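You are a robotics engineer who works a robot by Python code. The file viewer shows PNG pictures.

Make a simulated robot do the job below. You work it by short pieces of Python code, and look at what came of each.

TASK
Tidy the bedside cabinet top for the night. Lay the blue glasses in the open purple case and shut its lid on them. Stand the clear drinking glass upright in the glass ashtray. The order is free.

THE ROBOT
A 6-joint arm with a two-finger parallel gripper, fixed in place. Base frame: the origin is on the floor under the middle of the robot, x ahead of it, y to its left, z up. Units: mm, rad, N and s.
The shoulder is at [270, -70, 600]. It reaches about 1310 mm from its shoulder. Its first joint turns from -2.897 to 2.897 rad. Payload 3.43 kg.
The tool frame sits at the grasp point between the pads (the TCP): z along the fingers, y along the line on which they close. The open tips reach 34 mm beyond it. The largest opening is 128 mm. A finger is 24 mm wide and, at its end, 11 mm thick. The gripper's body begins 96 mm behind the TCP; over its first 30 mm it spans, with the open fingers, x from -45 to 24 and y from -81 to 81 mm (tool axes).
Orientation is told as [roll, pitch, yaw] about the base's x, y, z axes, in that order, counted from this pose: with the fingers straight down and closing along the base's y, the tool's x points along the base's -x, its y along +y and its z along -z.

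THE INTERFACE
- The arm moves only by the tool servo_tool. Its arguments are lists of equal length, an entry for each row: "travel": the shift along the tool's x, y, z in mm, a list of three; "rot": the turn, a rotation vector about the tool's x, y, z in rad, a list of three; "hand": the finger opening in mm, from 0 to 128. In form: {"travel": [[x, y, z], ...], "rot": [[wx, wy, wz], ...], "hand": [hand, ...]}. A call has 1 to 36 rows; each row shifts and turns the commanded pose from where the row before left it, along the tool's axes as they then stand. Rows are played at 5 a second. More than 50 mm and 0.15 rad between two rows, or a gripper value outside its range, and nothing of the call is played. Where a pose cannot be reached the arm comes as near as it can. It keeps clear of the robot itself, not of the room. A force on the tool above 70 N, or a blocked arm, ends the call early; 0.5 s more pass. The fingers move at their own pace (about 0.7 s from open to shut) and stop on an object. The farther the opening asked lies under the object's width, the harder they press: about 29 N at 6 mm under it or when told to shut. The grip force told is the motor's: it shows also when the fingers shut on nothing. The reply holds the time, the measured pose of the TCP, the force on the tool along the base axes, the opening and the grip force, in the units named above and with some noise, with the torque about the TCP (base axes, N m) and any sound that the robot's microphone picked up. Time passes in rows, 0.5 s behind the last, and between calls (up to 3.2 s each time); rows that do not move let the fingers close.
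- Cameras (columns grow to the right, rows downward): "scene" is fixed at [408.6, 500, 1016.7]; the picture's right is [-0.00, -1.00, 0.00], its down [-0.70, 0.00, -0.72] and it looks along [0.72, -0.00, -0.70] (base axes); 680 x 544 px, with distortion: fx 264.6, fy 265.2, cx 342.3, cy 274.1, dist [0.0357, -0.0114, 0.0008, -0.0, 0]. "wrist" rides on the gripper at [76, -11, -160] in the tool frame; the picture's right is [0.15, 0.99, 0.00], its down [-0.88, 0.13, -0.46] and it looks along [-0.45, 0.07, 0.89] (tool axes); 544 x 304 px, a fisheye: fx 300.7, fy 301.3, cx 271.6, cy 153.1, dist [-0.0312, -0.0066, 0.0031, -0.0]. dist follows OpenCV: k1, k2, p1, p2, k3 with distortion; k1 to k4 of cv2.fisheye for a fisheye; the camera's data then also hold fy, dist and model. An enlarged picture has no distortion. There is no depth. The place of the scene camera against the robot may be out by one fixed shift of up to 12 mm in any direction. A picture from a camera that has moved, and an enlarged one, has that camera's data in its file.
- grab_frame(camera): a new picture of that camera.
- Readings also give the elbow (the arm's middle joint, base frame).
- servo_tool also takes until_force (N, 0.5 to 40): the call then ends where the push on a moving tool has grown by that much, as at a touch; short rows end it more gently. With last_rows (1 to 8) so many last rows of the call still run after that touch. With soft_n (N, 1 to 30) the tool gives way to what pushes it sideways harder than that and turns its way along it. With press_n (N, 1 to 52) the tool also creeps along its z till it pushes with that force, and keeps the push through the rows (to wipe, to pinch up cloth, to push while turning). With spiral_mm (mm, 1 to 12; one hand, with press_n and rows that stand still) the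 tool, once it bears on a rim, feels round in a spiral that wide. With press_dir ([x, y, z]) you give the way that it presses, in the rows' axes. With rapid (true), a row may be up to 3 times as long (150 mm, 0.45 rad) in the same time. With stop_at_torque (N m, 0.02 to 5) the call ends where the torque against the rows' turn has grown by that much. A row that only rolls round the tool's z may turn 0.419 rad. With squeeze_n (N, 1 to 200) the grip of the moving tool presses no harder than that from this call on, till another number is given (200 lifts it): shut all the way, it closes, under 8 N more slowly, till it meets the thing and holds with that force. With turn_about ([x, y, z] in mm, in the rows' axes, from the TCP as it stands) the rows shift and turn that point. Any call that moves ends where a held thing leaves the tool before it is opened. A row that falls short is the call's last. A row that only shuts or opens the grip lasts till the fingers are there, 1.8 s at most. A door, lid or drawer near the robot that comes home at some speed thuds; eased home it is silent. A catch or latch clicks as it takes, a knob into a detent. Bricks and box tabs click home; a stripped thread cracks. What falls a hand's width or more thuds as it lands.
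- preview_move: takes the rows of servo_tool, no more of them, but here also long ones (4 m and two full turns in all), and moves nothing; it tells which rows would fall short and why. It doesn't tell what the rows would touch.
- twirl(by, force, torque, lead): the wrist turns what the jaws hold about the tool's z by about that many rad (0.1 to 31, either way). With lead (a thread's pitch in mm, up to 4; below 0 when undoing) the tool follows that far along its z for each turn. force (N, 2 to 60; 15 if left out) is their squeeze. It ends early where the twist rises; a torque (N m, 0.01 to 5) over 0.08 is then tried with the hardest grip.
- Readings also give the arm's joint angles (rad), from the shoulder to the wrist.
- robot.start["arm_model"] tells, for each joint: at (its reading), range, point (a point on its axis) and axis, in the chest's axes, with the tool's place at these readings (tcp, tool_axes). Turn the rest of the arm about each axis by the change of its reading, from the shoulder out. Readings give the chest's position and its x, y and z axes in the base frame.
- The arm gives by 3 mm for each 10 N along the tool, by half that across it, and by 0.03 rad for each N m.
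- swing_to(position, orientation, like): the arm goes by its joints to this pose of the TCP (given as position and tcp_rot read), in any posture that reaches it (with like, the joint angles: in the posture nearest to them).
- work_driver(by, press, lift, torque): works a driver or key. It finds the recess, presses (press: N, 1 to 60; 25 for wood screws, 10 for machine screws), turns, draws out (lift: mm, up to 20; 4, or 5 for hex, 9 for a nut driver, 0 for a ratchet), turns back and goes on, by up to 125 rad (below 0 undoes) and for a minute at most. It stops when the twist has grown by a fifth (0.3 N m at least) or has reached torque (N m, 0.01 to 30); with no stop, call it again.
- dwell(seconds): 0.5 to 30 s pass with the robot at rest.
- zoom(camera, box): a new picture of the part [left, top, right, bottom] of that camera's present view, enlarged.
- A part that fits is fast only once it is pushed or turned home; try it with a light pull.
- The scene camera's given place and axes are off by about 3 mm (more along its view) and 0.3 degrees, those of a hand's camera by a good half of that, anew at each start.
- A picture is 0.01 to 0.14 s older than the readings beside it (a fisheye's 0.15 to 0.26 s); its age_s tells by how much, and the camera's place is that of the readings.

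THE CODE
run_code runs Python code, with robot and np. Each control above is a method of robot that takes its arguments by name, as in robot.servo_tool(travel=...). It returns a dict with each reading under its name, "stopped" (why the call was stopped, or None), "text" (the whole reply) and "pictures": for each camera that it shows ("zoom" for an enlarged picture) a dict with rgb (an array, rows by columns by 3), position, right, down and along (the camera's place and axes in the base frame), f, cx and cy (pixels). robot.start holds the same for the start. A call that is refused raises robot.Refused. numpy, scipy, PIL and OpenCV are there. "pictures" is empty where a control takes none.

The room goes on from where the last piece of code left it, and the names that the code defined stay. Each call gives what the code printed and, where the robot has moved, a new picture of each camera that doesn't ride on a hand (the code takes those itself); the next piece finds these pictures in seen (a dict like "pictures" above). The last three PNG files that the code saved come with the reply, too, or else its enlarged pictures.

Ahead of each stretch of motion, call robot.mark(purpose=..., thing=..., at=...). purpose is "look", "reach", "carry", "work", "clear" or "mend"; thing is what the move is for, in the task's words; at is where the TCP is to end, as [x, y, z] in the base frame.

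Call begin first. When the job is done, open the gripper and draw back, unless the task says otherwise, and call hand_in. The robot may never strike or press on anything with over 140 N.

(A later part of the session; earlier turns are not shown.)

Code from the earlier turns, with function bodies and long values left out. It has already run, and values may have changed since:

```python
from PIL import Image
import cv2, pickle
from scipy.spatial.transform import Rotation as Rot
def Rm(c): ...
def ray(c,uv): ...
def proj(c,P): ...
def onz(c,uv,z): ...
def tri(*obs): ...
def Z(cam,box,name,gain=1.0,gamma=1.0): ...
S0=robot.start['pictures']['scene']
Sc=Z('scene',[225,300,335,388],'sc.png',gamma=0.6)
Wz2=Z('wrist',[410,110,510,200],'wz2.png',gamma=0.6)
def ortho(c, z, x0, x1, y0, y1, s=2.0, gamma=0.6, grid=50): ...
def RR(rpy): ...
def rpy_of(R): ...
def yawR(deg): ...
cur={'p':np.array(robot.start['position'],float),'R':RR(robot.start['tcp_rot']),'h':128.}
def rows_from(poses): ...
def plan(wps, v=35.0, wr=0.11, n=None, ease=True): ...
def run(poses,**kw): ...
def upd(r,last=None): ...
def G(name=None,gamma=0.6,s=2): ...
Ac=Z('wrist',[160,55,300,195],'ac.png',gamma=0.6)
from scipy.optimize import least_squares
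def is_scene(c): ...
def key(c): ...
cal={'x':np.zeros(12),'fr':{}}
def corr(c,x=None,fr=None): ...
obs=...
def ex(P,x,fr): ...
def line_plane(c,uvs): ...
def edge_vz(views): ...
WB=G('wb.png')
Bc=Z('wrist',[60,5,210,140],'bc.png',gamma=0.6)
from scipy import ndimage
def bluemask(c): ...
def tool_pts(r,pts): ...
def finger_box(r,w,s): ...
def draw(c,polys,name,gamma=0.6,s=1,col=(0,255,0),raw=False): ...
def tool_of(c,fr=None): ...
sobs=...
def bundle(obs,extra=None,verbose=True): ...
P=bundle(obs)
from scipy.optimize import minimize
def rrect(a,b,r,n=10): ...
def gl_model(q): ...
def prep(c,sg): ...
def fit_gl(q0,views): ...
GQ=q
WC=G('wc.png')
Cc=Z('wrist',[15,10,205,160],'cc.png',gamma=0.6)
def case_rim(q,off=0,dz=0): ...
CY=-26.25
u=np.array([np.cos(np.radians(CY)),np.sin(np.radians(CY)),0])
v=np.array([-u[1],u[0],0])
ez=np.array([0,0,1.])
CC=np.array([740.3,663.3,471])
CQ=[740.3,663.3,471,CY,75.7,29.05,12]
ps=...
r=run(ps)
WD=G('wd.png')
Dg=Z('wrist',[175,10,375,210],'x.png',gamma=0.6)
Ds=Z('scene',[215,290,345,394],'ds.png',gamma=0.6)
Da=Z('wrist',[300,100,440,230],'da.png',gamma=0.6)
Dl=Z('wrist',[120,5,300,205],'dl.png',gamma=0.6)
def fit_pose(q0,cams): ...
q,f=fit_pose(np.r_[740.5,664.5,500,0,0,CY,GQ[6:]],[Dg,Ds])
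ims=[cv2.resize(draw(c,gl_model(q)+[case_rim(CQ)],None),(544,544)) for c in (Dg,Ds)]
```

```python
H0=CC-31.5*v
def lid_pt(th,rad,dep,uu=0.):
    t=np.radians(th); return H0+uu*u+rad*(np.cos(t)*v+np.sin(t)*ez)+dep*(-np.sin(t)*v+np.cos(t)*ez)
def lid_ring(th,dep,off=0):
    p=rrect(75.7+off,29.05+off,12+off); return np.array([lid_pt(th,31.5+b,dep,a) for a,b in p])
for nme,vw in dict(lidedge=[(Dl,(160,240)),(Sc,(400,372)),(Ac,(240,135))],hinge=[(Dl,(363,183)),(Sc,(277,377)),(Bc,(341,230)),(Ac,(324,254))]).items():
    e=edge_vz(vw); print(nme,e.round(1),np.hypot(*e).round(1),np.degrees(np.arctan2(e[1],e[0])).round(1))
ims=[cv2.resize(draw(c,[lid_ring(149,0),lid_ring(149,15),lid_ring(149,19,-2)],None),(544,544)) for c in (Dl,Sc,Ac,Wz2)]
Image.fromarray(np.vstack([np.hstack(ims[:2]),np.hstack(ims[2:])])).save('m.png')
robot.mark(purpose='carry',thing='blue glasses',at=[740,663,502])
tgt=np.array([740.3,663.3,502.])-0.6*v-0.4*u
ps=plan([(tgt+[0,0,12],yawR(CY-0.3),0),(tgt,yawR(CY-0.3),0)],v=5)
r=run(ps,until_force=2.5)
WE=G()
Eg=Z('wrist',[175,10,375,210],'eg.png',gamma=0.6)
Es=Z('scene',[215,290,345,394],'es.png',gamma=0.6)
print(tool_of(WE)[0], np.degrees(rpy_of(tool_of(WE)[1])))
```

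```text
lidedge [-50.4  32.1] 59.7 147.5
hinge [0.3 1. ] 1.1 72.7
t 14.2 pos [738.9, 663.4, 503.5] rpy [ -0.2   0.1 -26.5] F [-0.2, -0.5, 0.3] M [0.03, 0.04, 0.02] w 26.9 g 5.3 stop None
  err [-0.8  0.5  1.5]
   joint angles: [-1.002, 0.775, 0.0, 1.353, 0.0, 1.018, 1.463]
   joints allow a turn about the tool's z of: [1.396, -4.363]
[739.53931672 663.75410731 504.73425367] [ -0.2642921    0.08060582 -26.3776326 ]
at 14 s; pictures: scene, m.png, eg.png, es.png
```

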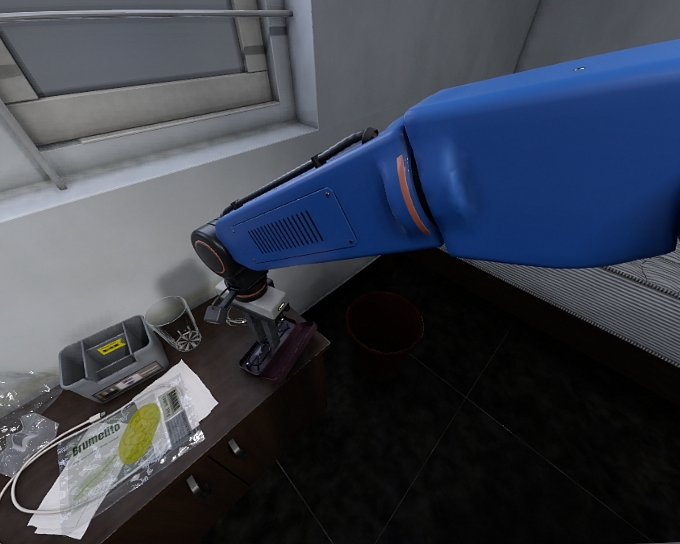

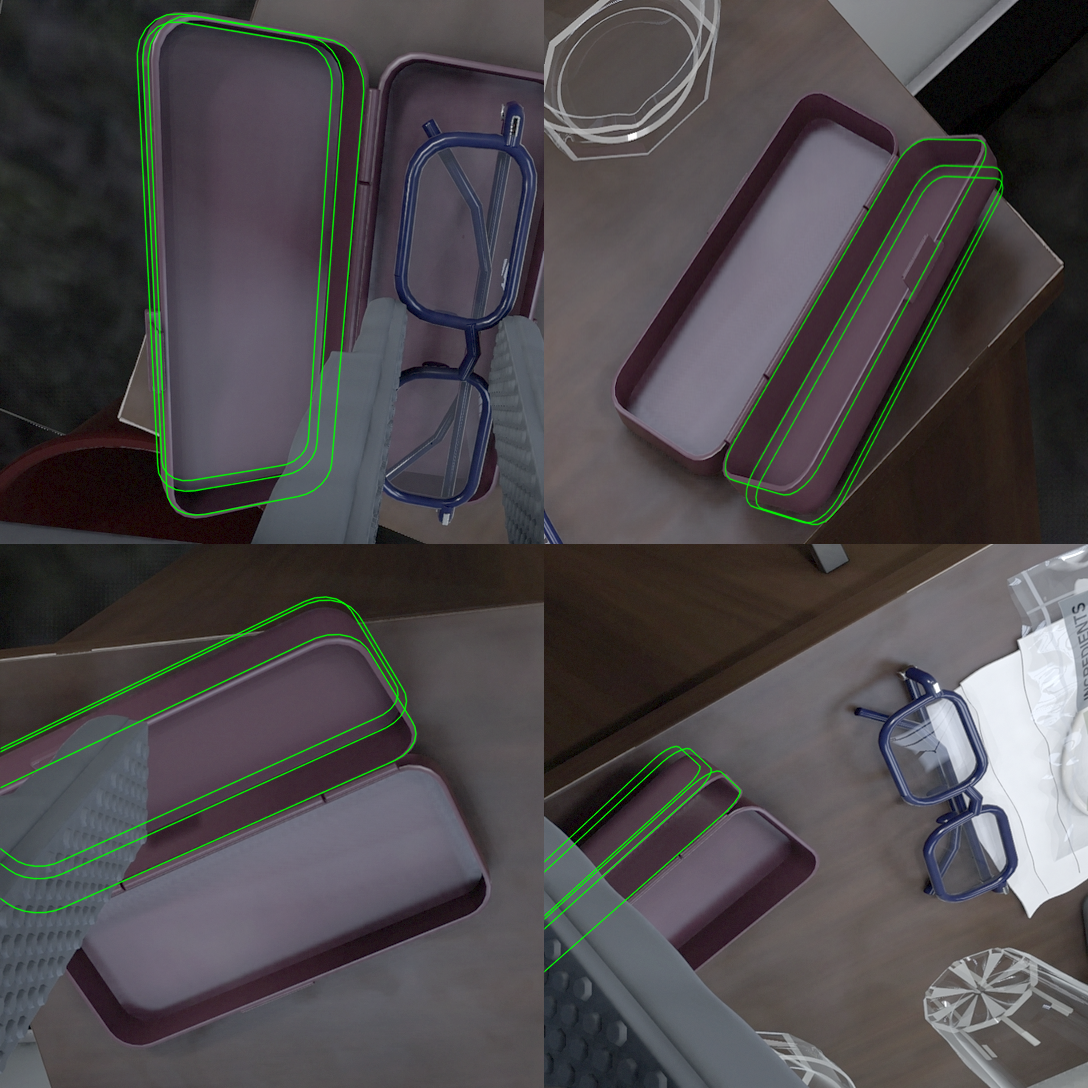

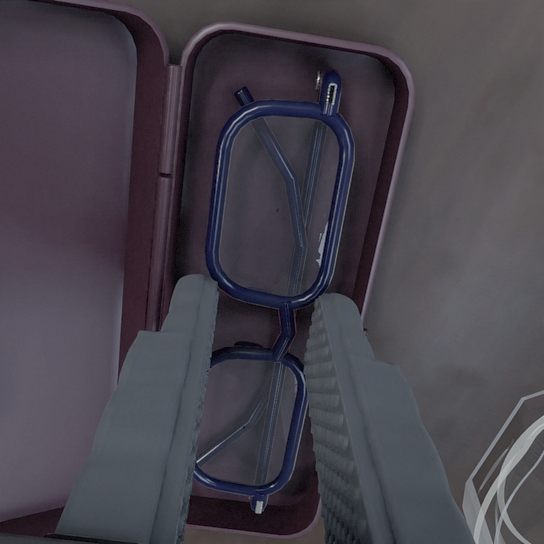

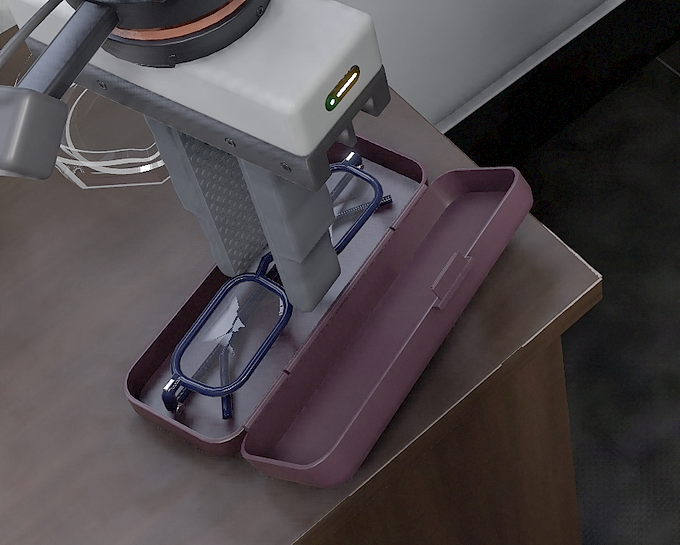

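```python
H0=CC-31.5*v+[0,0,0.5]
OFF=0.5*v+np.array([0,0,1.8])
def poseA(Av,Az,phi,w,uu=0.):
    f=np.radians(phi); t=np.sin(f)*v-np.cos(f)*ez; n=np.cos(f)*v+np.sin(f)*ez
    return (H0+uu*u+Av*v+Az*ez+w/2*n-34*t-OFF, np.c_[-u,n,t], w)
robot.mark(purpose='clear',thing='blue glasses',at=(cur['p']+[0,0,30]).round().tolist())
p0=cur['p'].copy()
ps=[(p0,cur['R'],33.5),(p0+[0,0,3],cur['R'],33.5),(p0+[0,0,12],cur['R'],34),(p0+[0,0,28],cur['R'],38)]
r=run(ps)
WF=G()
Fg=Z('wrist',[175,10,375,210],'fg.png',gamma=0.6)
Fs=Z('scene',[215,290,345,394],'fs.png',gamma=0.6)
```

```text
t 16.3 pos [739.9, 663.1, 530.7] rpy [  0.2  -0.1 -26.5] F [0.0, 0.9, -0.9] M [-0.01, 0.02, -0.01] w 37.9 g 0.0 stop None
  err [0.2 0.2 0.7]
   joint angles: [-1.002, 0.747, 0.0, 1.342, -0.002, 1.045, 1.464]
   joints allow a turn about the tool's z of: [1.396, -4.363]
at 16 s; pictures: scene, fg.png, fs.png
```

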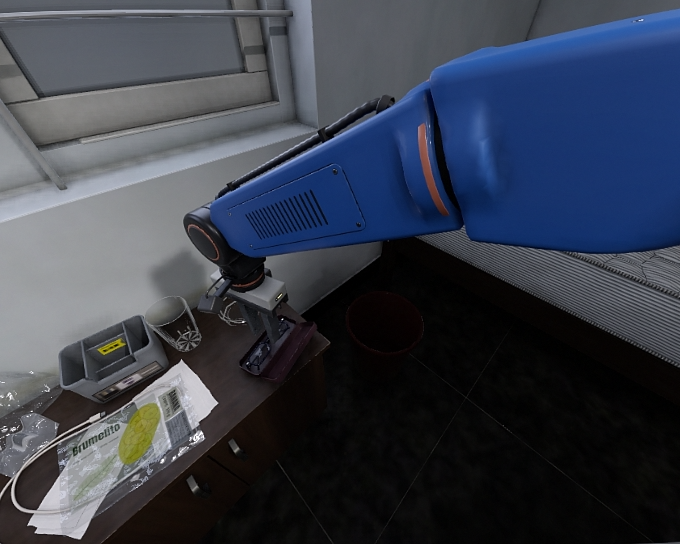

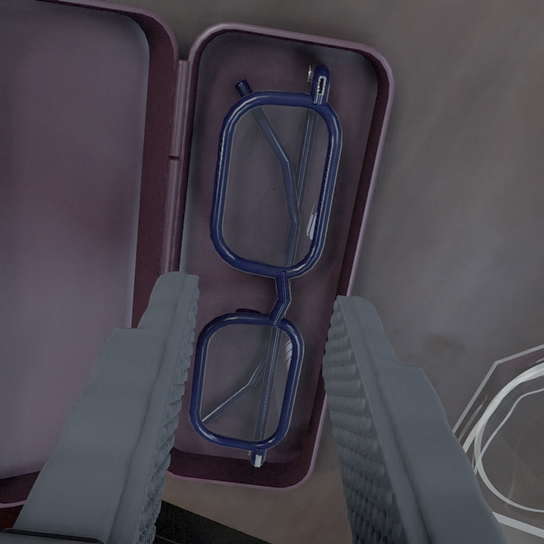

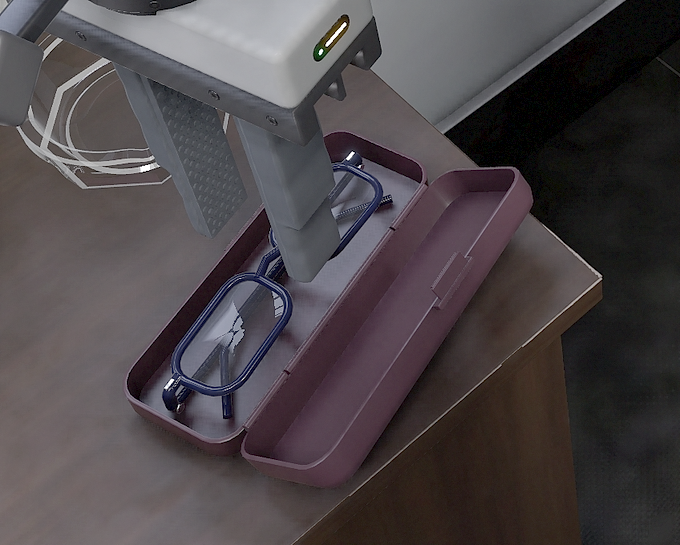

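```python
def A_of(p,R,w):
    a=p+OFF+34*R[:,2]-w/2*R[:,1]-H0; return np.array([a@v,a[2]])
wps=[poseA(-10,50,7,42),poseA(-45,58,17,45),poseA(-71,44,26,46),poseA(-72,22,30,46),poseA(-62,7,30,46)]
ps=plan(wps,v=20,wr=0.10)
print(len(ps),[A_of(*p).round().tolist() for p in ps]); print(robot.preview_move(**rows_from(ps))['text'])
robot.mark(purpose='reach',thing='lid of the purple case',at=wps[-1][0].round().tolist())
r=run(ps)
WG=G()
Gg=Z('wrist',[175,10,375,210],'gg.png',gamma=0.6)
Gs=Z('scene',[225,295,355,399],'gs.png',gamma=0.6)
```

```text
10 [[10.0, 30.0], [1.0, 41.0], [-11.0, 51.0], [-27.0, 56.0], [-44.0, 58.0], [-61.0, 53.0], [-71.0, 43.0], [-72.0, 23.0], [-66.0, 11.0], [-62.0, 7.0]]
every row is in reach
t 18.6 pos [701.2, 582.3, 519.0] rpy [ 29.7  -0.1 -26.4] F [0.0, -0.5, 0.8] M [-0.03, -0.03, -0.02] w 45.8 g 0.1 stop None
  err [1.2 0.7 1.4]
   joint angles: [-0.965, 0.489, 0.0, 1.955, 0.363, 0.194, 1.087]
   joints allow a turn about the tool's z of: [1.92, -4.014]
at 19 s; pictures: scene, gg.png, gs.png
```

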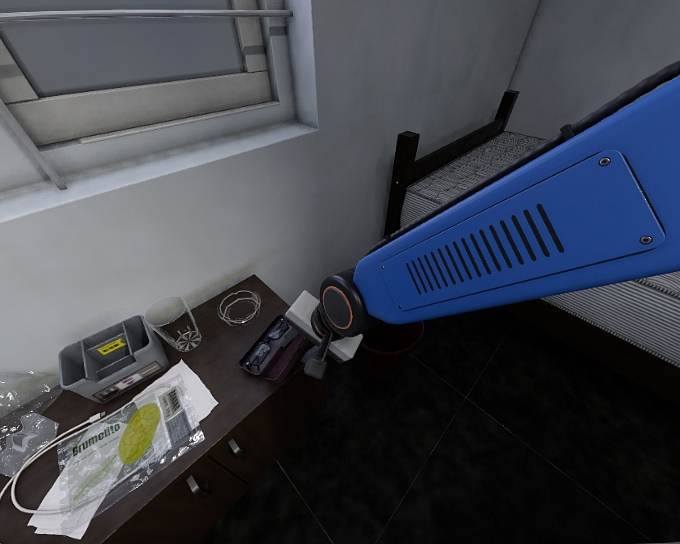

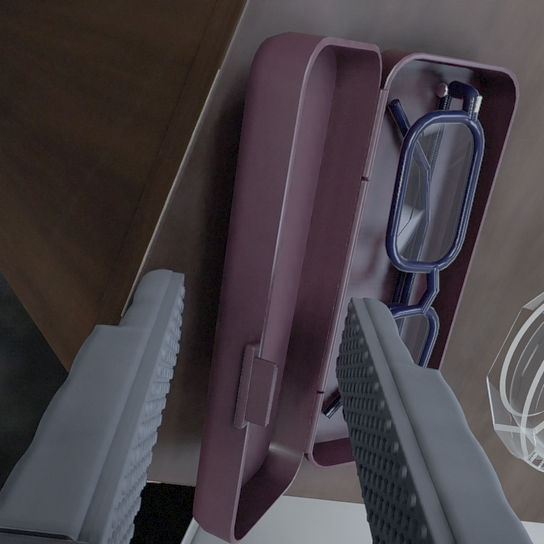

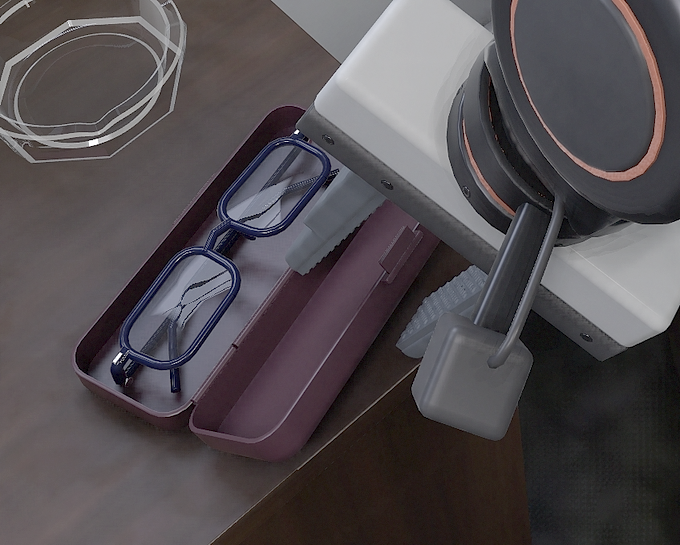

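```python
draw(Gg,[lid_ring(147.5,0),lid_ring(147.5,12,0.9),lid_ring(147.5,17,-4),case_rim(CQ)],'m.png',s=2)
c=corr(Gg); print('cam',((c['position']-H0)@v).round(1),(c['position']-H0)[2].round(1))
for nm,cc,uv in [('silh G',Gg,(222,290)),('silh Sc',Sc,(450,364)),('silh Ac',Ac,(200,118)),('silh Dl',Dl,(152,240)),('rim',Gg,(273,280)),('tab tip',Gg,(273,395)),('tab tip',Sc,(465,258)),('tab boss',Gg,(240,385)),('tab boss',Dl,(148,350))]:
    c=corr(cc); d=ray(c,uv); o=c['position']-H0
    t=np.radians(147.5); rr=np.cos(t)*v+np.sin(t)*ez; dd=-np.sin(t)*v+np.cos(t)*ez
    o2=np.array([o@rr,o@dd]); d2=np.array([d@rr,d@dd]); d2/=np.linalg.norm(d2); n2=np.array([-d2[1],d2[0]]); k=n2@o2
    if k<0: n2,k=-n2,-k
    print(nm,'normal(rad,dep)',n2.round(3),'dist',k.round(1))
```

```text
cam -149.1 180.9
silh G normal(rad,dep) [0.471 0.882] dist 41.1
silh Sc normal(rad,dep) [0.588 0.809] dist 47.5
silh Ac normal(rad,dep) [0.772 0.636] dist 55.2
silh Dl normal(rad,dep) [0.982 0.191] dist 60.4
rim normal(rad,dep) [0.407 0.914] dist 24.4
tab tip normal(rad,dep) [0.38  0.925] dist 17.8
tab tip normal(rad,dep) [0.565 0.825] dist 30.2
tab boss normal(rad,dep) [0.429 0.903] dist 30.3
tab boss normal(rad,dep) [0.984 0.179] dist 63.0
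at 19 s; pictures: m.png
```

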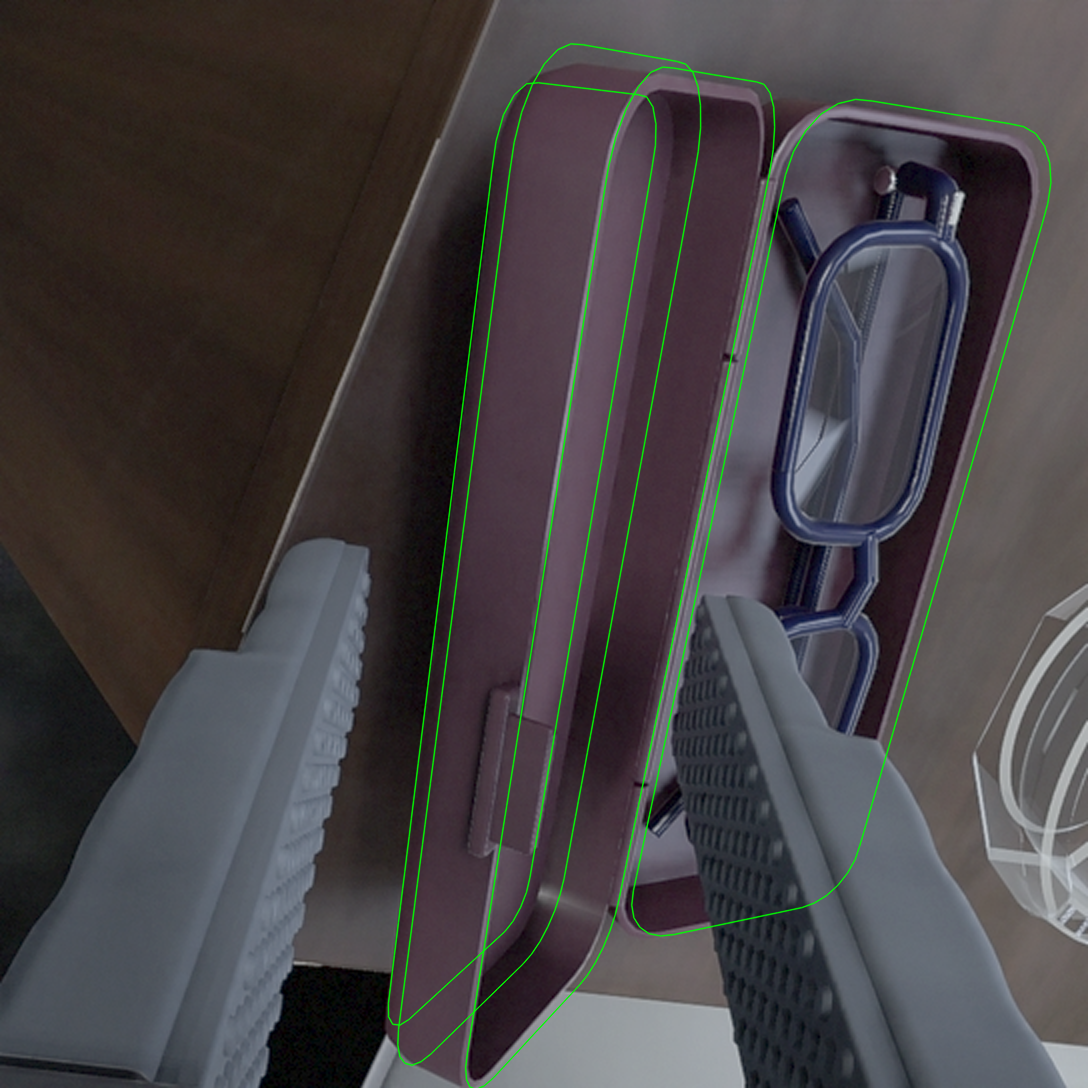

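```python
def lidpose(th,w,phi=None,e=12.):
    if phi is None: phi=30-(147.5-th)*50/87.5
    t=np.radians(th); f=np.radians(phi)
    rr=np.array([np.cos(t),np.sin(t)]); dd=np.array([-np.sin(t),np.cos(t)])
    n=np.array([np.cos(f),np.sin(f)]); tt=np.array([np.sin(f),-np.cos(f)])
    A=55*rr+11*dd-6*n+e*tt if phi<=th-90 else (55-e)*rr+17*dd
    return poseA(A[0],A[1],phi,w)
wps=[lidpose(th,w,e=e) for th,w,e in [(145,46,14),(135,45,13.5),(124,43,13),(112,41,12)]]
ps=plan(wps,v=10,wr=0.07)
print(len(ps),[A_of(*p).round().tolist() for p in ps]); print(robot.preview_move(**rows_from(ps))['text'])
robot.mark(purpose='work',thing='lid of the purple case',at=lidpose(60,34)[0].round().tolist())
r=run(ps)
WH=G()
Hg=Z('wrist',[175,10,375,210],'x.png',gamma=0.6); draw(Hg,[lid_ring(112,0),case_rim(CQ)],'hg.png')
Hs=Z('scene',[225,295,355,399],'x.png',gamma=0.6); draw(Hs,[lid_ring(112,0),case_rim(CQ)],'hs.png')
```

```text
8 [[-58.0, 7.0], [-51.0, 7.0], [-48.0, 11.0], [-46.0, 18.0], [-43.0, 23.0], [-40.0, 28.0], [-36.0, 33.0], [-35.0, 34.0]]
every row is in reach
t 20.7 pos [715.9, 615.3, 542.9] rpy [ 10.   -0.2 -26.4] F [-0.1, 0.0, 0.4] M [0.01, -0.03, 0.02] w 41.3 g 0.1 stop None
  err [-1.3 -1.2  2.2]
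   joint angles: [-0.988, 0.592, 0.0, 1.621, 0.028, 0.752, 1.429]
   joints allow a turn about the tool's z of: [1.571, -4.363]
at 21 s; pictures: scene, hg.png, x.png, hs.png
```

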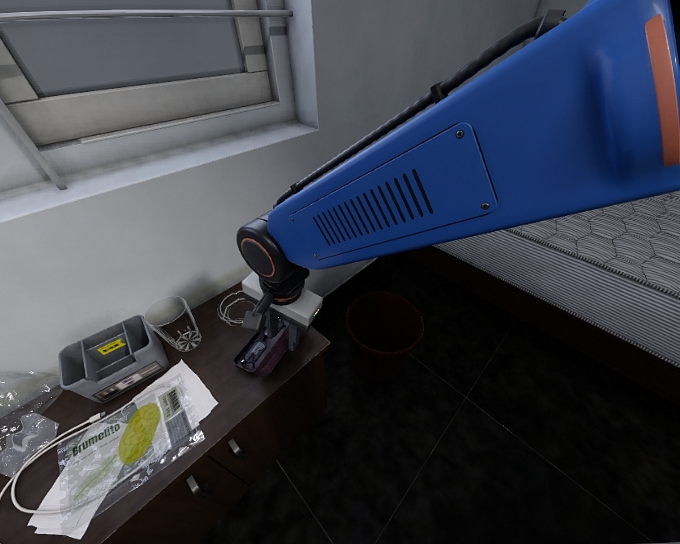

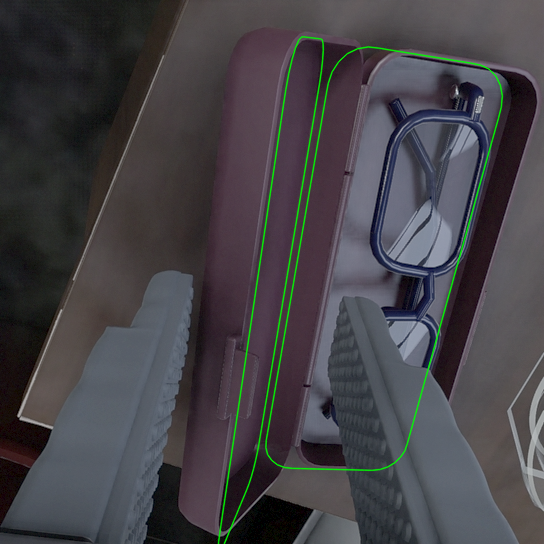

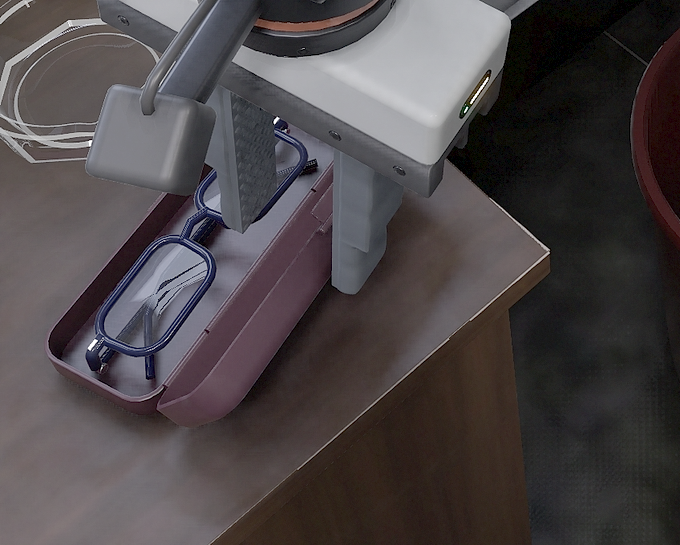

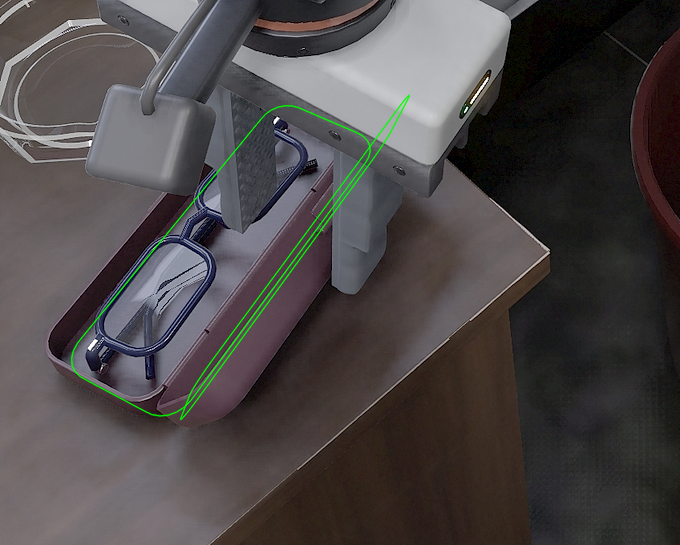

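```python
rH=r
print('tool by cam',tool_of(WH)[0].round(1),np.degrees(rpy_of(tool_of(WH)[1])).round(1),'cmd',cur['p'].round(1))
for nm,o in dict(notch=[(corr(Hg),(346,173)),(corr(Hs),(207,333))],notch2=[(corr(Hg),(306,386)),(corr(Hs),(314,191))]).items():
    p,e=tri(*o); print(nm,p,e,((p-H0)@u).round(1),((p-H0)@v).round(1),[( ((onz(c,uv,472.5)-H0)@u).round(1),((onz(c,uv,472.5)-H0)@v).round(1)) for c,uv in o])
print('before',[(((onz(corr(c),uv,472.5)-H0)@u).round(1),((onz(corr(c),uv,472.5)-H0)@v).round(1)) for c,uv in [(Sc,(277,377)),(Sc,(402,208)),(Fg,(174,157)),(Gg,(365,179)),(Gg,(321,392))]])
for nme,vw in dict(lidedge=[(Hg,(252,230)),(Hs,(250,318))]).items():
    e=edge_vz(vw); print(nme,e.round(1))
H00=H0.copy()
out=[]
for th in (126,130):
    H0=H00+13*v; q=list(CQ); q[:3]=CC+13*v
    out.append(np.hstack([draw(Hg,[lid_ring(th,0),case_rim(q)],None),draw(Hs,[lid_ring(th,0),case_rim(q)],None)[:544,:544]]))
H0=H00.copy()
Image.fromarray(np.vstack(out)).save('m.png')
```

```text
tool by cam [715.5 616.7 542.9] [  9.9  -0.  -26.3] cmd [717.2 616.5 540.7]
notch [696. 663. 477.] [0. 0.] -39.6 11.6 [(np.float64(-38.9), np.float64(13.2)), (np.float64(-38.0), np.float64(13.9))]
notch2 [767.5 630.3 472. ] [0.4 0.4] 39.0 13.9 [(np.float64(38.3), np.float64(13.7)), (np.float64(39.2), np.float64(13.9))]
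before [(np.float64(-37.7), np.float64(0.3)), (np.float64(39.2), np.float64(-0.2)), (np.float64(-37.8), np.float64(-0.3)), (np.float64(-37.1), np.float64(-1.8)), (np.float64(38.7), np.float64(-1.8))]
lidedge [-26.1  58.1]
at 21 s; pictures: m.png
```

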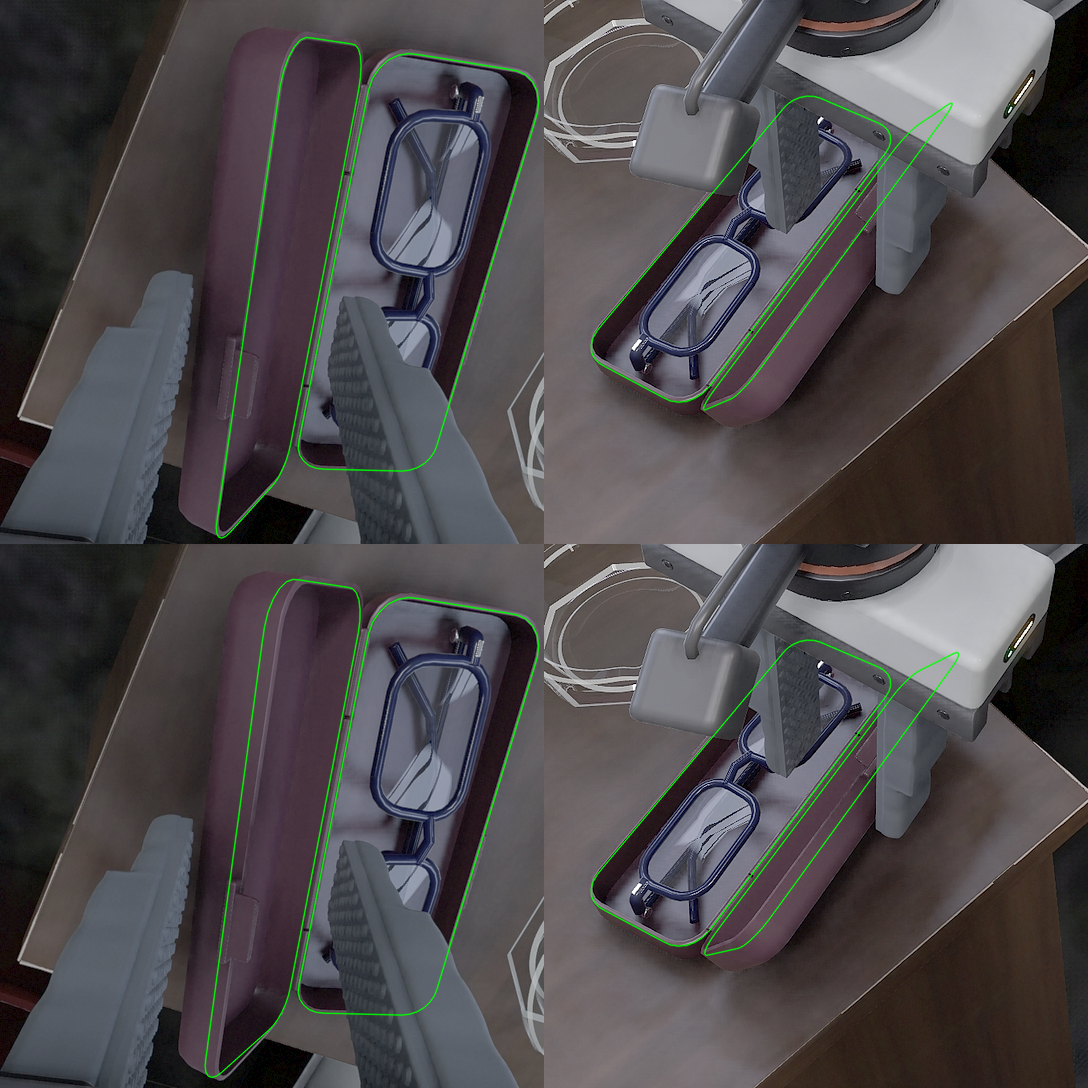

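```python
OFF=0.3*v-1.0*u+np.array([0,0,2.0])
K=np.array([-36.4,39.8])
def poseK(gap,e,phi,w):
    f=np.radians(phi); n=np.array([np.cos(f),np.sin(f)]); tt=np.array([np.sin(f),-np.cos(f)]); A=K-gap*n+e*tt
    return poseA(A[0],A[1],phi,w)
wps=[poseK(2.5,9,18,38),poseK(3.5,15,27,34),poseK(3.8,19,32,31)]
ps=plan(wps,v=10,wr=0.1)
ps+=[(ps[-1][0],ps[-1][1],0)]
print(len(ps),[A_of(*p).round().tolist() for p in ps]); print(robot.preview_move(**rows_from(ps))['text'])
robot.mark(purpose='reach',thing='lid of the purple case',at=wps[-1][0].round().tolist())
r=run(ps,squeeze_n=10)
WI=G()
H0=H00+13.5*v; q=list(CQ); q[:3]=CC+13.5*v
Ig=Z('wrist',[175,10,375,210],'x.png',gamma=0.6); draw(Ig,[lid_ring(126,0),case_rim(q)],'ig.png')
Is=Z('scene',[225,295,355,399],'x.png',gamma=0.6); draw(Is,[lid_ring(126,0),case_rim(q)],'is.png')
H0=H00.copy()
print('tool by cam',tool_of(WI)[0].round(1),np.degrees(rpy_of(tool_of(WI)[1])).round(1),'cmd',cur['p'].round(1))
```

```text
6 [[-36.0, 33.0], [-36.0, 30.0], [-34.0, 27.0], [-31.0, 23.0], [-30.0, 22.0], [-16.0, 30.0]]
every row is in reach
t 24.9 pos [712.1, 602.8, 528.8] rpy [ 32.    0.2 -26.1] F [0.3, -0.3, 0.3] M [0.02, 0.0, 0.05] w 9.4 g 6.6 stop None
  err [ 0.2 -0.7  0.6]
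   joint angles: [-0.965, 0.503, 0.0, 1.915, 0.438, 0.188, 1.014]
   joints allow a turn about the tool's z of: [1.92, -4.014]
tool by cam [710.  603.  529.9] [ 31.9   0.1 -26. ] cmd [711.9 603.5 528.2]
at 25 s; pictures: scene, ig.png, x.png, is.png
```

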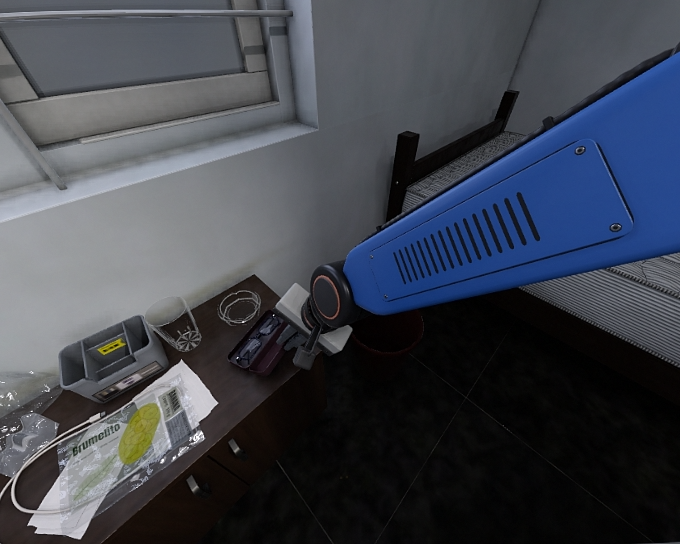

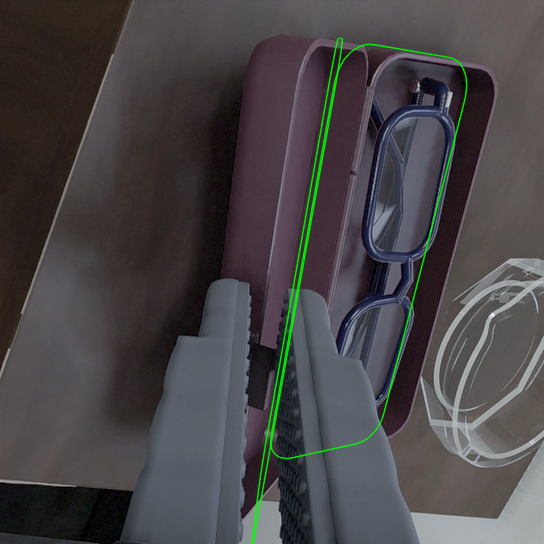

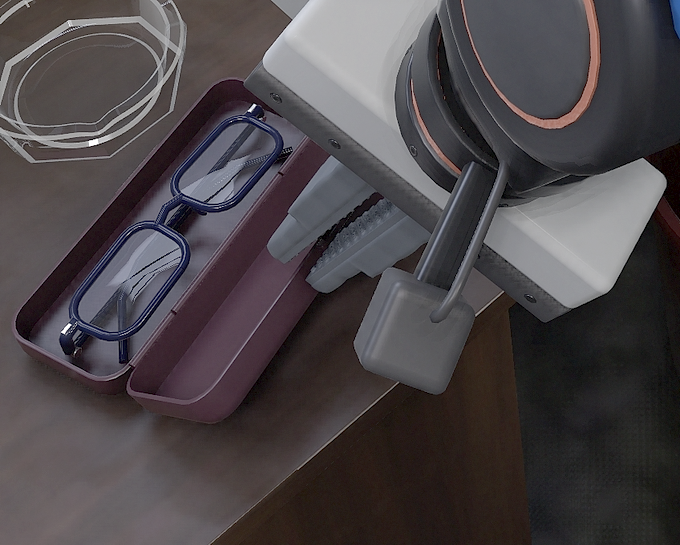

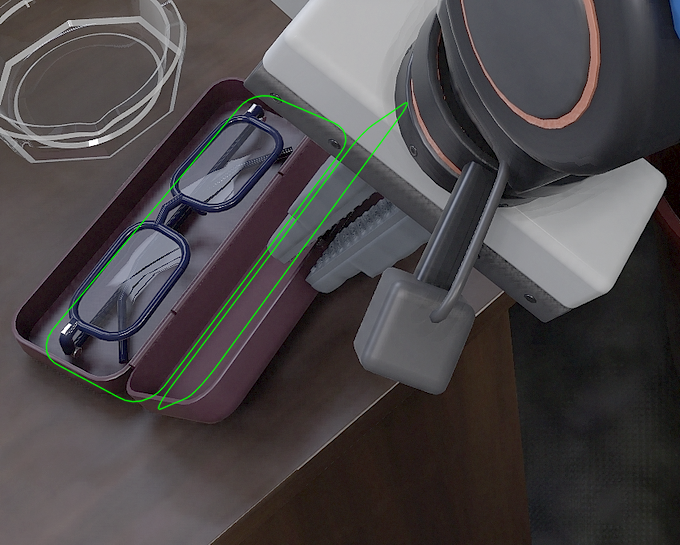

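```python
rI=r
def uvz(p): p=np.array(p)-H00; return np.array([p@u,p@v,p[2]]).round(1)
for nm,o in dict(notch=[(corr(Ig),(353,173)),(corr(Is),(173,311))],notch2=[(corr(Is),(280,172))]).items():
    print(nm,[uvz(onz(c,uv,472.5)) for c,uv in o])
    if len(o)>1: p,e=tri(*o); print(uvz(p),e)
print(edge_vz([(Ig,(285,200)),(Is,(262,335))]))
It=Z('wrist',[245,105,305,175],'it.png',gamma=0.45)
Is2=Z('scene',[265,325,310,361],'is2.png',gamma=0.5)
out=[]
for th in (147.5,):
    H0=H00+30*v; q=list(CQ); q[:3]=CC+30*v
    out.append(np.hstack([draw(Ig,[lid_ring(th,0),case_rim(q)],None),draw(Is,[lid_ring(th,0),case_rim(q)],None)[:544,:544]]))
H0=H00.copy()
Image.fromarray(np.vstack(out)).save('m.png')
```

```text
notch [array([-37.2,  29.3,   1. ]), array([-36.2,  33.1,   1. ])]
[-34.8  36.3  -6.2] [1.1 1.1]
notch2 [array([40.9, 33.7,  1. ])]
[-28.46060679  45.75678753]
at 25 s; pictures: it.png, is2.png, m.png
```

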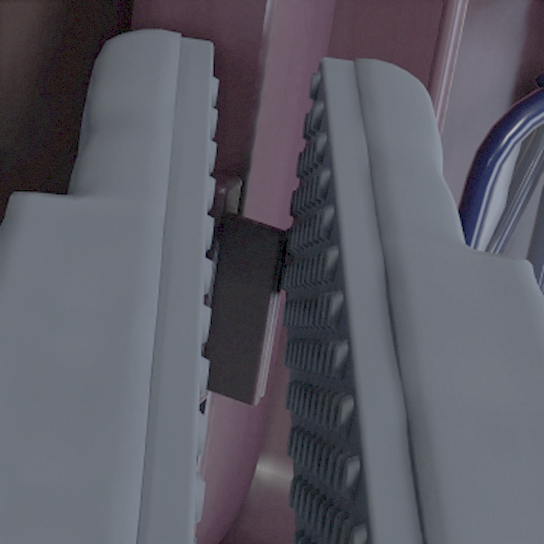

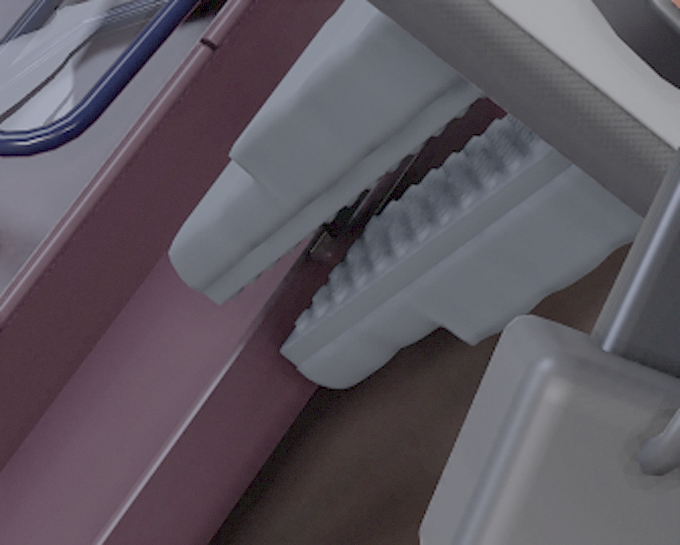

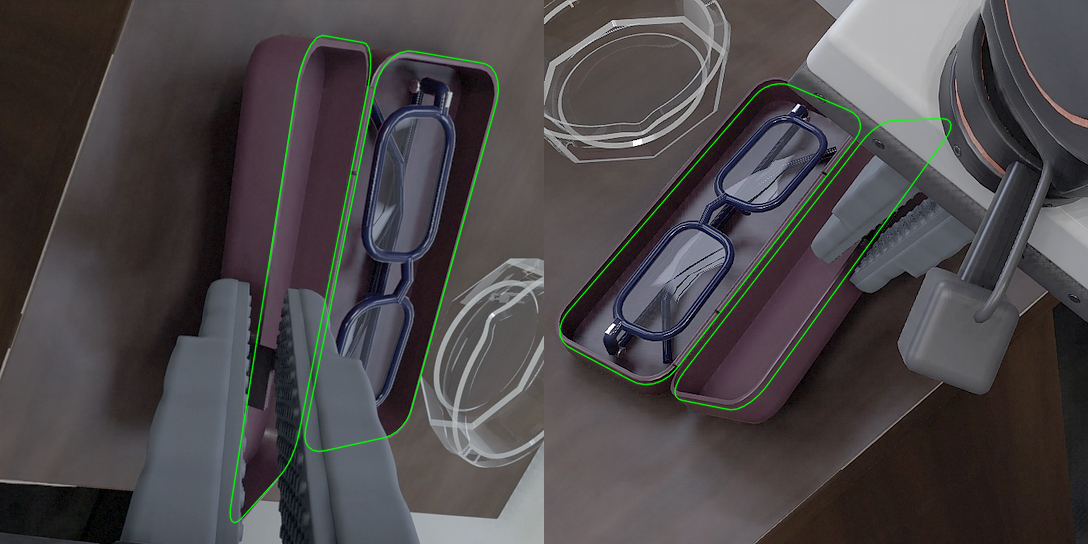

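```python
Ia=Z('wrist',[315,85,405,195],'ia.png',gamma=0.6)
obs['notch']+=[(Dl,(363,183)),(Fg,(174,157)),(Gg,(365,179)),(Cc,(378,240)),(Eg,(165,175)),(Gs,(235,346))]
obs['notch2']+=[(Gg,(321,392)),(Cc,(190,278))]
obs['tc']+=[(Dl,(119,417)),(Hg,(20,415)),(Cc,(2,20))]
for n in ('ash1','ash2','ash3'): print(n,[proj(corr(c),P[n]).round() for c in (Da,Cc,Hg,Gg,Ia)])
sobs+=[(WD,Ds,0,(82,37)),(WD,Ds,2,(215,95)),(WD,Ds,3,(273,119)),(WG,Gs,0,(329,139)),(WG,Gs,1,(387,184)),(WG,Gs,3,(586,338)),
 (WH,Hs,0,(123,20)),(WH,Hs,2,(335,134)),(WH,Hs,3,(401,170)),(WI,Is,0,(276,97)),(WI,Is,1,(334,143)),(WI,Is,3,(530,298))]
```

```text
ash1 [array([228., 187.]), array([394., 502.]), array([553., 341.]), array([525., 307.]), array([211., 158.])]
ash2 [array([159., 294.]), array([326., 498.]), array([507., 414.]), array([487., 378.]), array([145., 294.])]
ash3 [array([361., 138.]), array([444., 544.]), array([640., 304.]), array([594., 266.]), array([338.,  79.])]
at 25 s; pictures: ia.png
```

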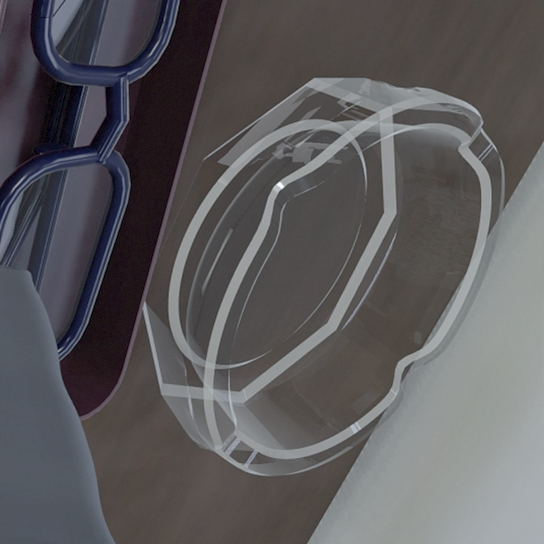

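```python
obs['ash1']+=[(Da,(228,182)),(Cc,(394,504))]
obs['ash2']+=[(Da,(159,290)),(Cc,(326,500)),(Hg,(508,413)),(Gg,(487,378)),(Ia,(143,303))]
obs['ash3']+=[(Da,(364,136)),(Ia,(314,79))]
obs['nH']=[(Hg,(346,173)),(Hs,(207,333))]; obs['nH2']=[(Hg,(306,386)),(Hs,(314,191))]
obs['nI']=[(Ig,(353,173)),(Is,(173,311))]
def bundle(obs,extra=None,verbose=True,fs=(0.7,0.0015)):
    names=list(obs); fk=sorted({key(c) for o in obs.values() for c,_ in o if not is_scene(c)})
    P0=np.array([tri(*obs[n])[0] for n in names]).ravel()
    sig=np.r_[[7]*3,[0.004]*3,[1.5]*3,[0.003]*3]
    def un(v): return v[:12],{k:v[12+6*i:18+6*i] for i,k in enumerate(fk)},dict(zip(names,v[12+6*len(fk):-4].reshape(-1,3))),v[-4:]
    def scr(x,fr,q):
        r=[]
        for wv,c,i,uv in sobs:
            p,R=tool_of(wv,fr); pt=p+R@np.array([q[0],[q[1],q[2],-q[2],-q[1]][i],q[3]])
            r.append((proj(corr(c,x,fr),pt)-uv)/(0.7 if c is S0 else 1.5 if is_scene(c) else 3))
        return r
    def res(v):
        x,fr,P,q=un(v); r=[x/sig]+[e/np.r_[[fs[0]]*3,[fs[1]]*3] for e in fr.values()]+scr(x,fr,q)
        cc={}
        for n in names:
            for c,uv in obs[n]:
                if id(c) not in cc: cc[id(c)]=corr(c,x,fr)
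                r.append((proj(cc[id(c)],P[n])-uv)/1.5)
        if extra: r.append(np.array(extra(P,x,fr)))
        return np.concatenate(r)
    s=least_squares(res,np.r_[cal['x'],np.zeros(6*len(fk)),P0,23,53,29,-107],x_scale='jac',loss='soft_l1',max_nfev=25)
    x,fr,P,q=un(s.x); cal['x']=x; cal['fr']=fr
    sd=np.sqrt(np.diag(np.linalg.inv(s.jac.T@s.jac))); _,_,SD,_=un(sd)
    if verbose:
        print('scene',x[:3].round(1),np.degrees(x[3:6]).round(2),'wrist',x[6:9].round(1),np.degrees(x[9:]).round(2),'screw',q.round(1))
        print([float(np.linalg.norm(a).round(1)) for a in scr(x,fr,q)])
        for k,e in fr.items(): print(np.array(k),e[:3].round(1),np.degrees(e[3:]).round(2))
        for n in names: print(n,P[n].round(1),uvz(P[n]),SD[n].round(1),[float(np.linalg.norm(proj(corr(c),P[n])-uv).round(1)) for c,uv in obs[n]])
    return P
def ex2(P,x,fr):
    z=np.array([P[n][2] for n in ('notch','notch2','nH','nH2','nI')]); z2=np.array([P[n][2] for n in ('ash1','ash2','ash3')])
    return np.r_[(z-z.mean())/0.5,(z2-z2.mean())/0.5]
P=bundle(obs,ex2)
pI,RI=tool_of(WI); print('tool I',uvz(pI),'tip',uvz(pI+34*RI[:,2]),'cmd',uvz(cur['p']))
```

```text
scene [ 1.8 -2.3 -9.1] [ 0.11 -0.1   0.07] wrist [-0.9 -0.3  1.8] [ 0.29 -0.13 -0.11] screw [  23.    53.4   29.3 -104.8]
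[0.2, 0.3, 0.3, 0.3, 0.7, 1.0, 0.4, 0.4, 0.5, 0.5, 0.3, 0.2, 0.3, 0.5, 0.3, 37.4, 0.8, 0.3, 0.2, 0.6, 0.8, 0.1, 0.6, 0.9, 0.4, 0.2, 0.3]
[512. 338. 854.] [-0.2 -0.4  0.4] [ 0.02 -0.01 -0.01]
[572. 602. 806.] [ 0.7  2.1 -1.1] [-0.06 -0.08 -0.01]
[592. 536. 652.] [-0.2  0.5 -0. ] [-0.    0.02 -0.01]
[601. 552. 660.] [0.2 0.4 0.1] [-0.06 -0.02 -0.01]
[601. 699. 692.] [-0.8 -0.3  0.5] [0.06 0.04 0.05]
[603. 703. 661.] [-0.1 -0.1 -0.4] [-0.01 -0.01 -0.05]
[630. 616. 699.] [ 0.5 -0.5  0.3] [0.01 0.01 0.03]
[666. 687. 693.] [ 0.   0.2 -0. ] [-0.   -0.01 -0.  ]
[667. 688. 665.] [-0.1 -0.1  0. ] [-0.    0.01  0.  ]
[668. 688. 689.] [ 0.  -0.3 -0.1] [ 0.15 -0.   -0.02]
paper [706.5 852.  455.7] [-113.8  185.8  -15.8] [1.3 1.5 2.3] [0.1, 0.7, 0.1, 0.5]
tip [617.2 712.  452.8] [-131.9   20.7  -18.7] [0.8 0.5 1.7] [0.4, 1.4, 2.3, 0.5]
star [754.7 858.4 451.2] [-73.4 212.8 -20.3] [1.5 1.7 2.5] [0.4, 1.2, 1.0]
notch [692.2 651.9 469.9] [-38.1   0.1  -1.6] [0.7 0.4 1.3] [2.3, 0.4, 0.5, 0.4, 0.1, 0.3, 1.3, 1.0, 0.1, 0.5]
notch2 [760.8 617.6 470.2] [38.6 -0.4 -1.3] [1.  0.5 1.4] [1.4, 0.5, 0.9, 1.4, 0.7]
logo [598.6 725.9 466.7] [-154.8   24.9   -4.8] [0.8 0.6 1.6] [1.0, 1.3, 0.7, 0.5]
ash1 [799.1 735.7 450.7] [ 20.7 122.4 -20.8] [1.2 0.6 1.6] [1.2, 0.7, 0.4, 0.7, 0.7]
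ash2 [827.  711.7 450.7] [ 56.4 113.3 -20.8] [1.2 0.6 1.6] [0.4, 1.4, 1.0, 0.9, 1.5, 1.3, 0.5, 8.1]
ash3 [796.5 772.1 450.6] [  2.3 154.  -20.9] [1.2 0.8 1.6] [2.4, 1.7, 1.0, 0.9]
tc [749.1 523.6 448.6] [ 69.7 -89.9 -22.9] [1.  0.7 1.6] [1.1, 1.1, 1.3, 2.1, 1.4]
pap2 [599.  751.4 450.8] [-165.7   48.   -20.7] [0.8 0.7 1.8] [1.9, 1.9, 1.1, 0.6]
logo2 [686.7 813.8 470.2] [-114.6  142.8   -1.3] [1.8 2.3 4. ] [0.5, 0.6, 0.3]
br1 [639.9 763.8 468.1] [-134.5   77.2   -3.4] [0.9 0.8 2.3] [0.4, 0.4, 1.4]
br2 [650.7 774.4 470.8] [-129.5   91.5   -0.7] [1.1 1.2 2.7] [0.4, 0.6, 0.5]
nH [697.9 664.2 470. ] [-38.4  13.6  -1.5] [0.9 0.6 1.5] [0.5, 0.6]
nH2 [767.5 630.3 470. ] [39.  14.  -1.5] [1.1 0.6 1.5] [0.2, 0.3]
nI [707.1 680.5 470. ] [-37.4  32.2  -1.5] [1.1 0.8 1.5] [1.3, 2.3]
tool I [ -0.6 -35.5  58.5] tip [ -0.8 -17.5  29.6] cmd [  1.  -34.7  56.7]
at 25 s; pictures: none, as the robot has not moved
```

```python
base_p,base_R=cur['p'].copy(),cur['R'].copy()
HI=H00+32.5*v-2.5*ez+(cur['p']-pI)   # hinge in commanded coordinates
def turn(dv,ang,dz=0.,w=0):
    Q=Rot.from_rotvec(-u*np.radians(ang)).as_matrix()
    return (HI+dv*v+dz*ez+Q@(base_p-HI),Q@base_R,w)
print(np.degrees(rpy_of(turn(0,37)[1])).round(1))
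ps=[turn(dv,a,dz) for dv,a,dz in [(-2,0,.3),(-8,0,.6),(-17,0,.8),(-26,0,1),(-33,1,1),(-37,3.5,1.2),(-38,8,1.4),(-38,13.5,1.5),(-37.5,19,1.5),(-37,24.5,1.5),(-36.5,30,1.5),(-36,34.5,1.5),(-36,37,1.5)]]
print(robot.preview_move(**rows_from(ps))['text'])
robot.mark(purpose='mend',thing='purple case and its lid',at=ps[-1][0].round().tolist())
r=run(ps,squeeze_n=14)
CC[2]=469; CQ[2]=469
def look(dv,th,tag,box=[175,10,375,210]):
    global H0
    W=G(); H0=H00+dv*v-2.5*ez; q=list(CQ); q[:3]=CC+dv*v
    g=Z('wrist',box,'x.png',gamma=0.6); s=Z('scene',[215,285,345,389],'x.png',gamma=0.6)
    a=np.hstack([draw(g,[],None),draw(s,[],None)[:544]]); b=np.hstack([draw(g,[lid_ring(th,0),case_rim(q)],None),draw(s,[lid_ring(th,0),case_rim(q)],None)[:544]])
    Image.fromarray(np.vstack([a,b])).save('x.png'); H0=H00.copy()
    p,R=tool_of(W); print('tool',uvz(p),'tip',uvz(p+34*R[:,2]),'cmd',uvz(cur['p']))
    return W,g,s
WJ,Jg,Js=look(-3.5,110.5,'J')
```

```text
[ -5.    0.  -26.2]
every row is in reach
t 27.8 pos [719.7, 616.2, 561.2] rpy [ -5.2   0.1 -26.4] F [0.7, 0.4, -0.3] M [0.01, 0.05, 0.0] w 8.6 g 18.4 stop None
  err [ 1.4 -0.2  2.8]
   joint angles: [-0.995, 0.679, 0.0, 1.408, -0.009, 1.14, 1.457]
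   joints allow a turn about the tool's z of: [1.396, -4.363]
tool [  0.2 -19.6  89.9] tip [  0.1 -22.6  56. ] cmd [  1.  -20.3  86.9]
at 28 s; pictures: scene, x.png
```

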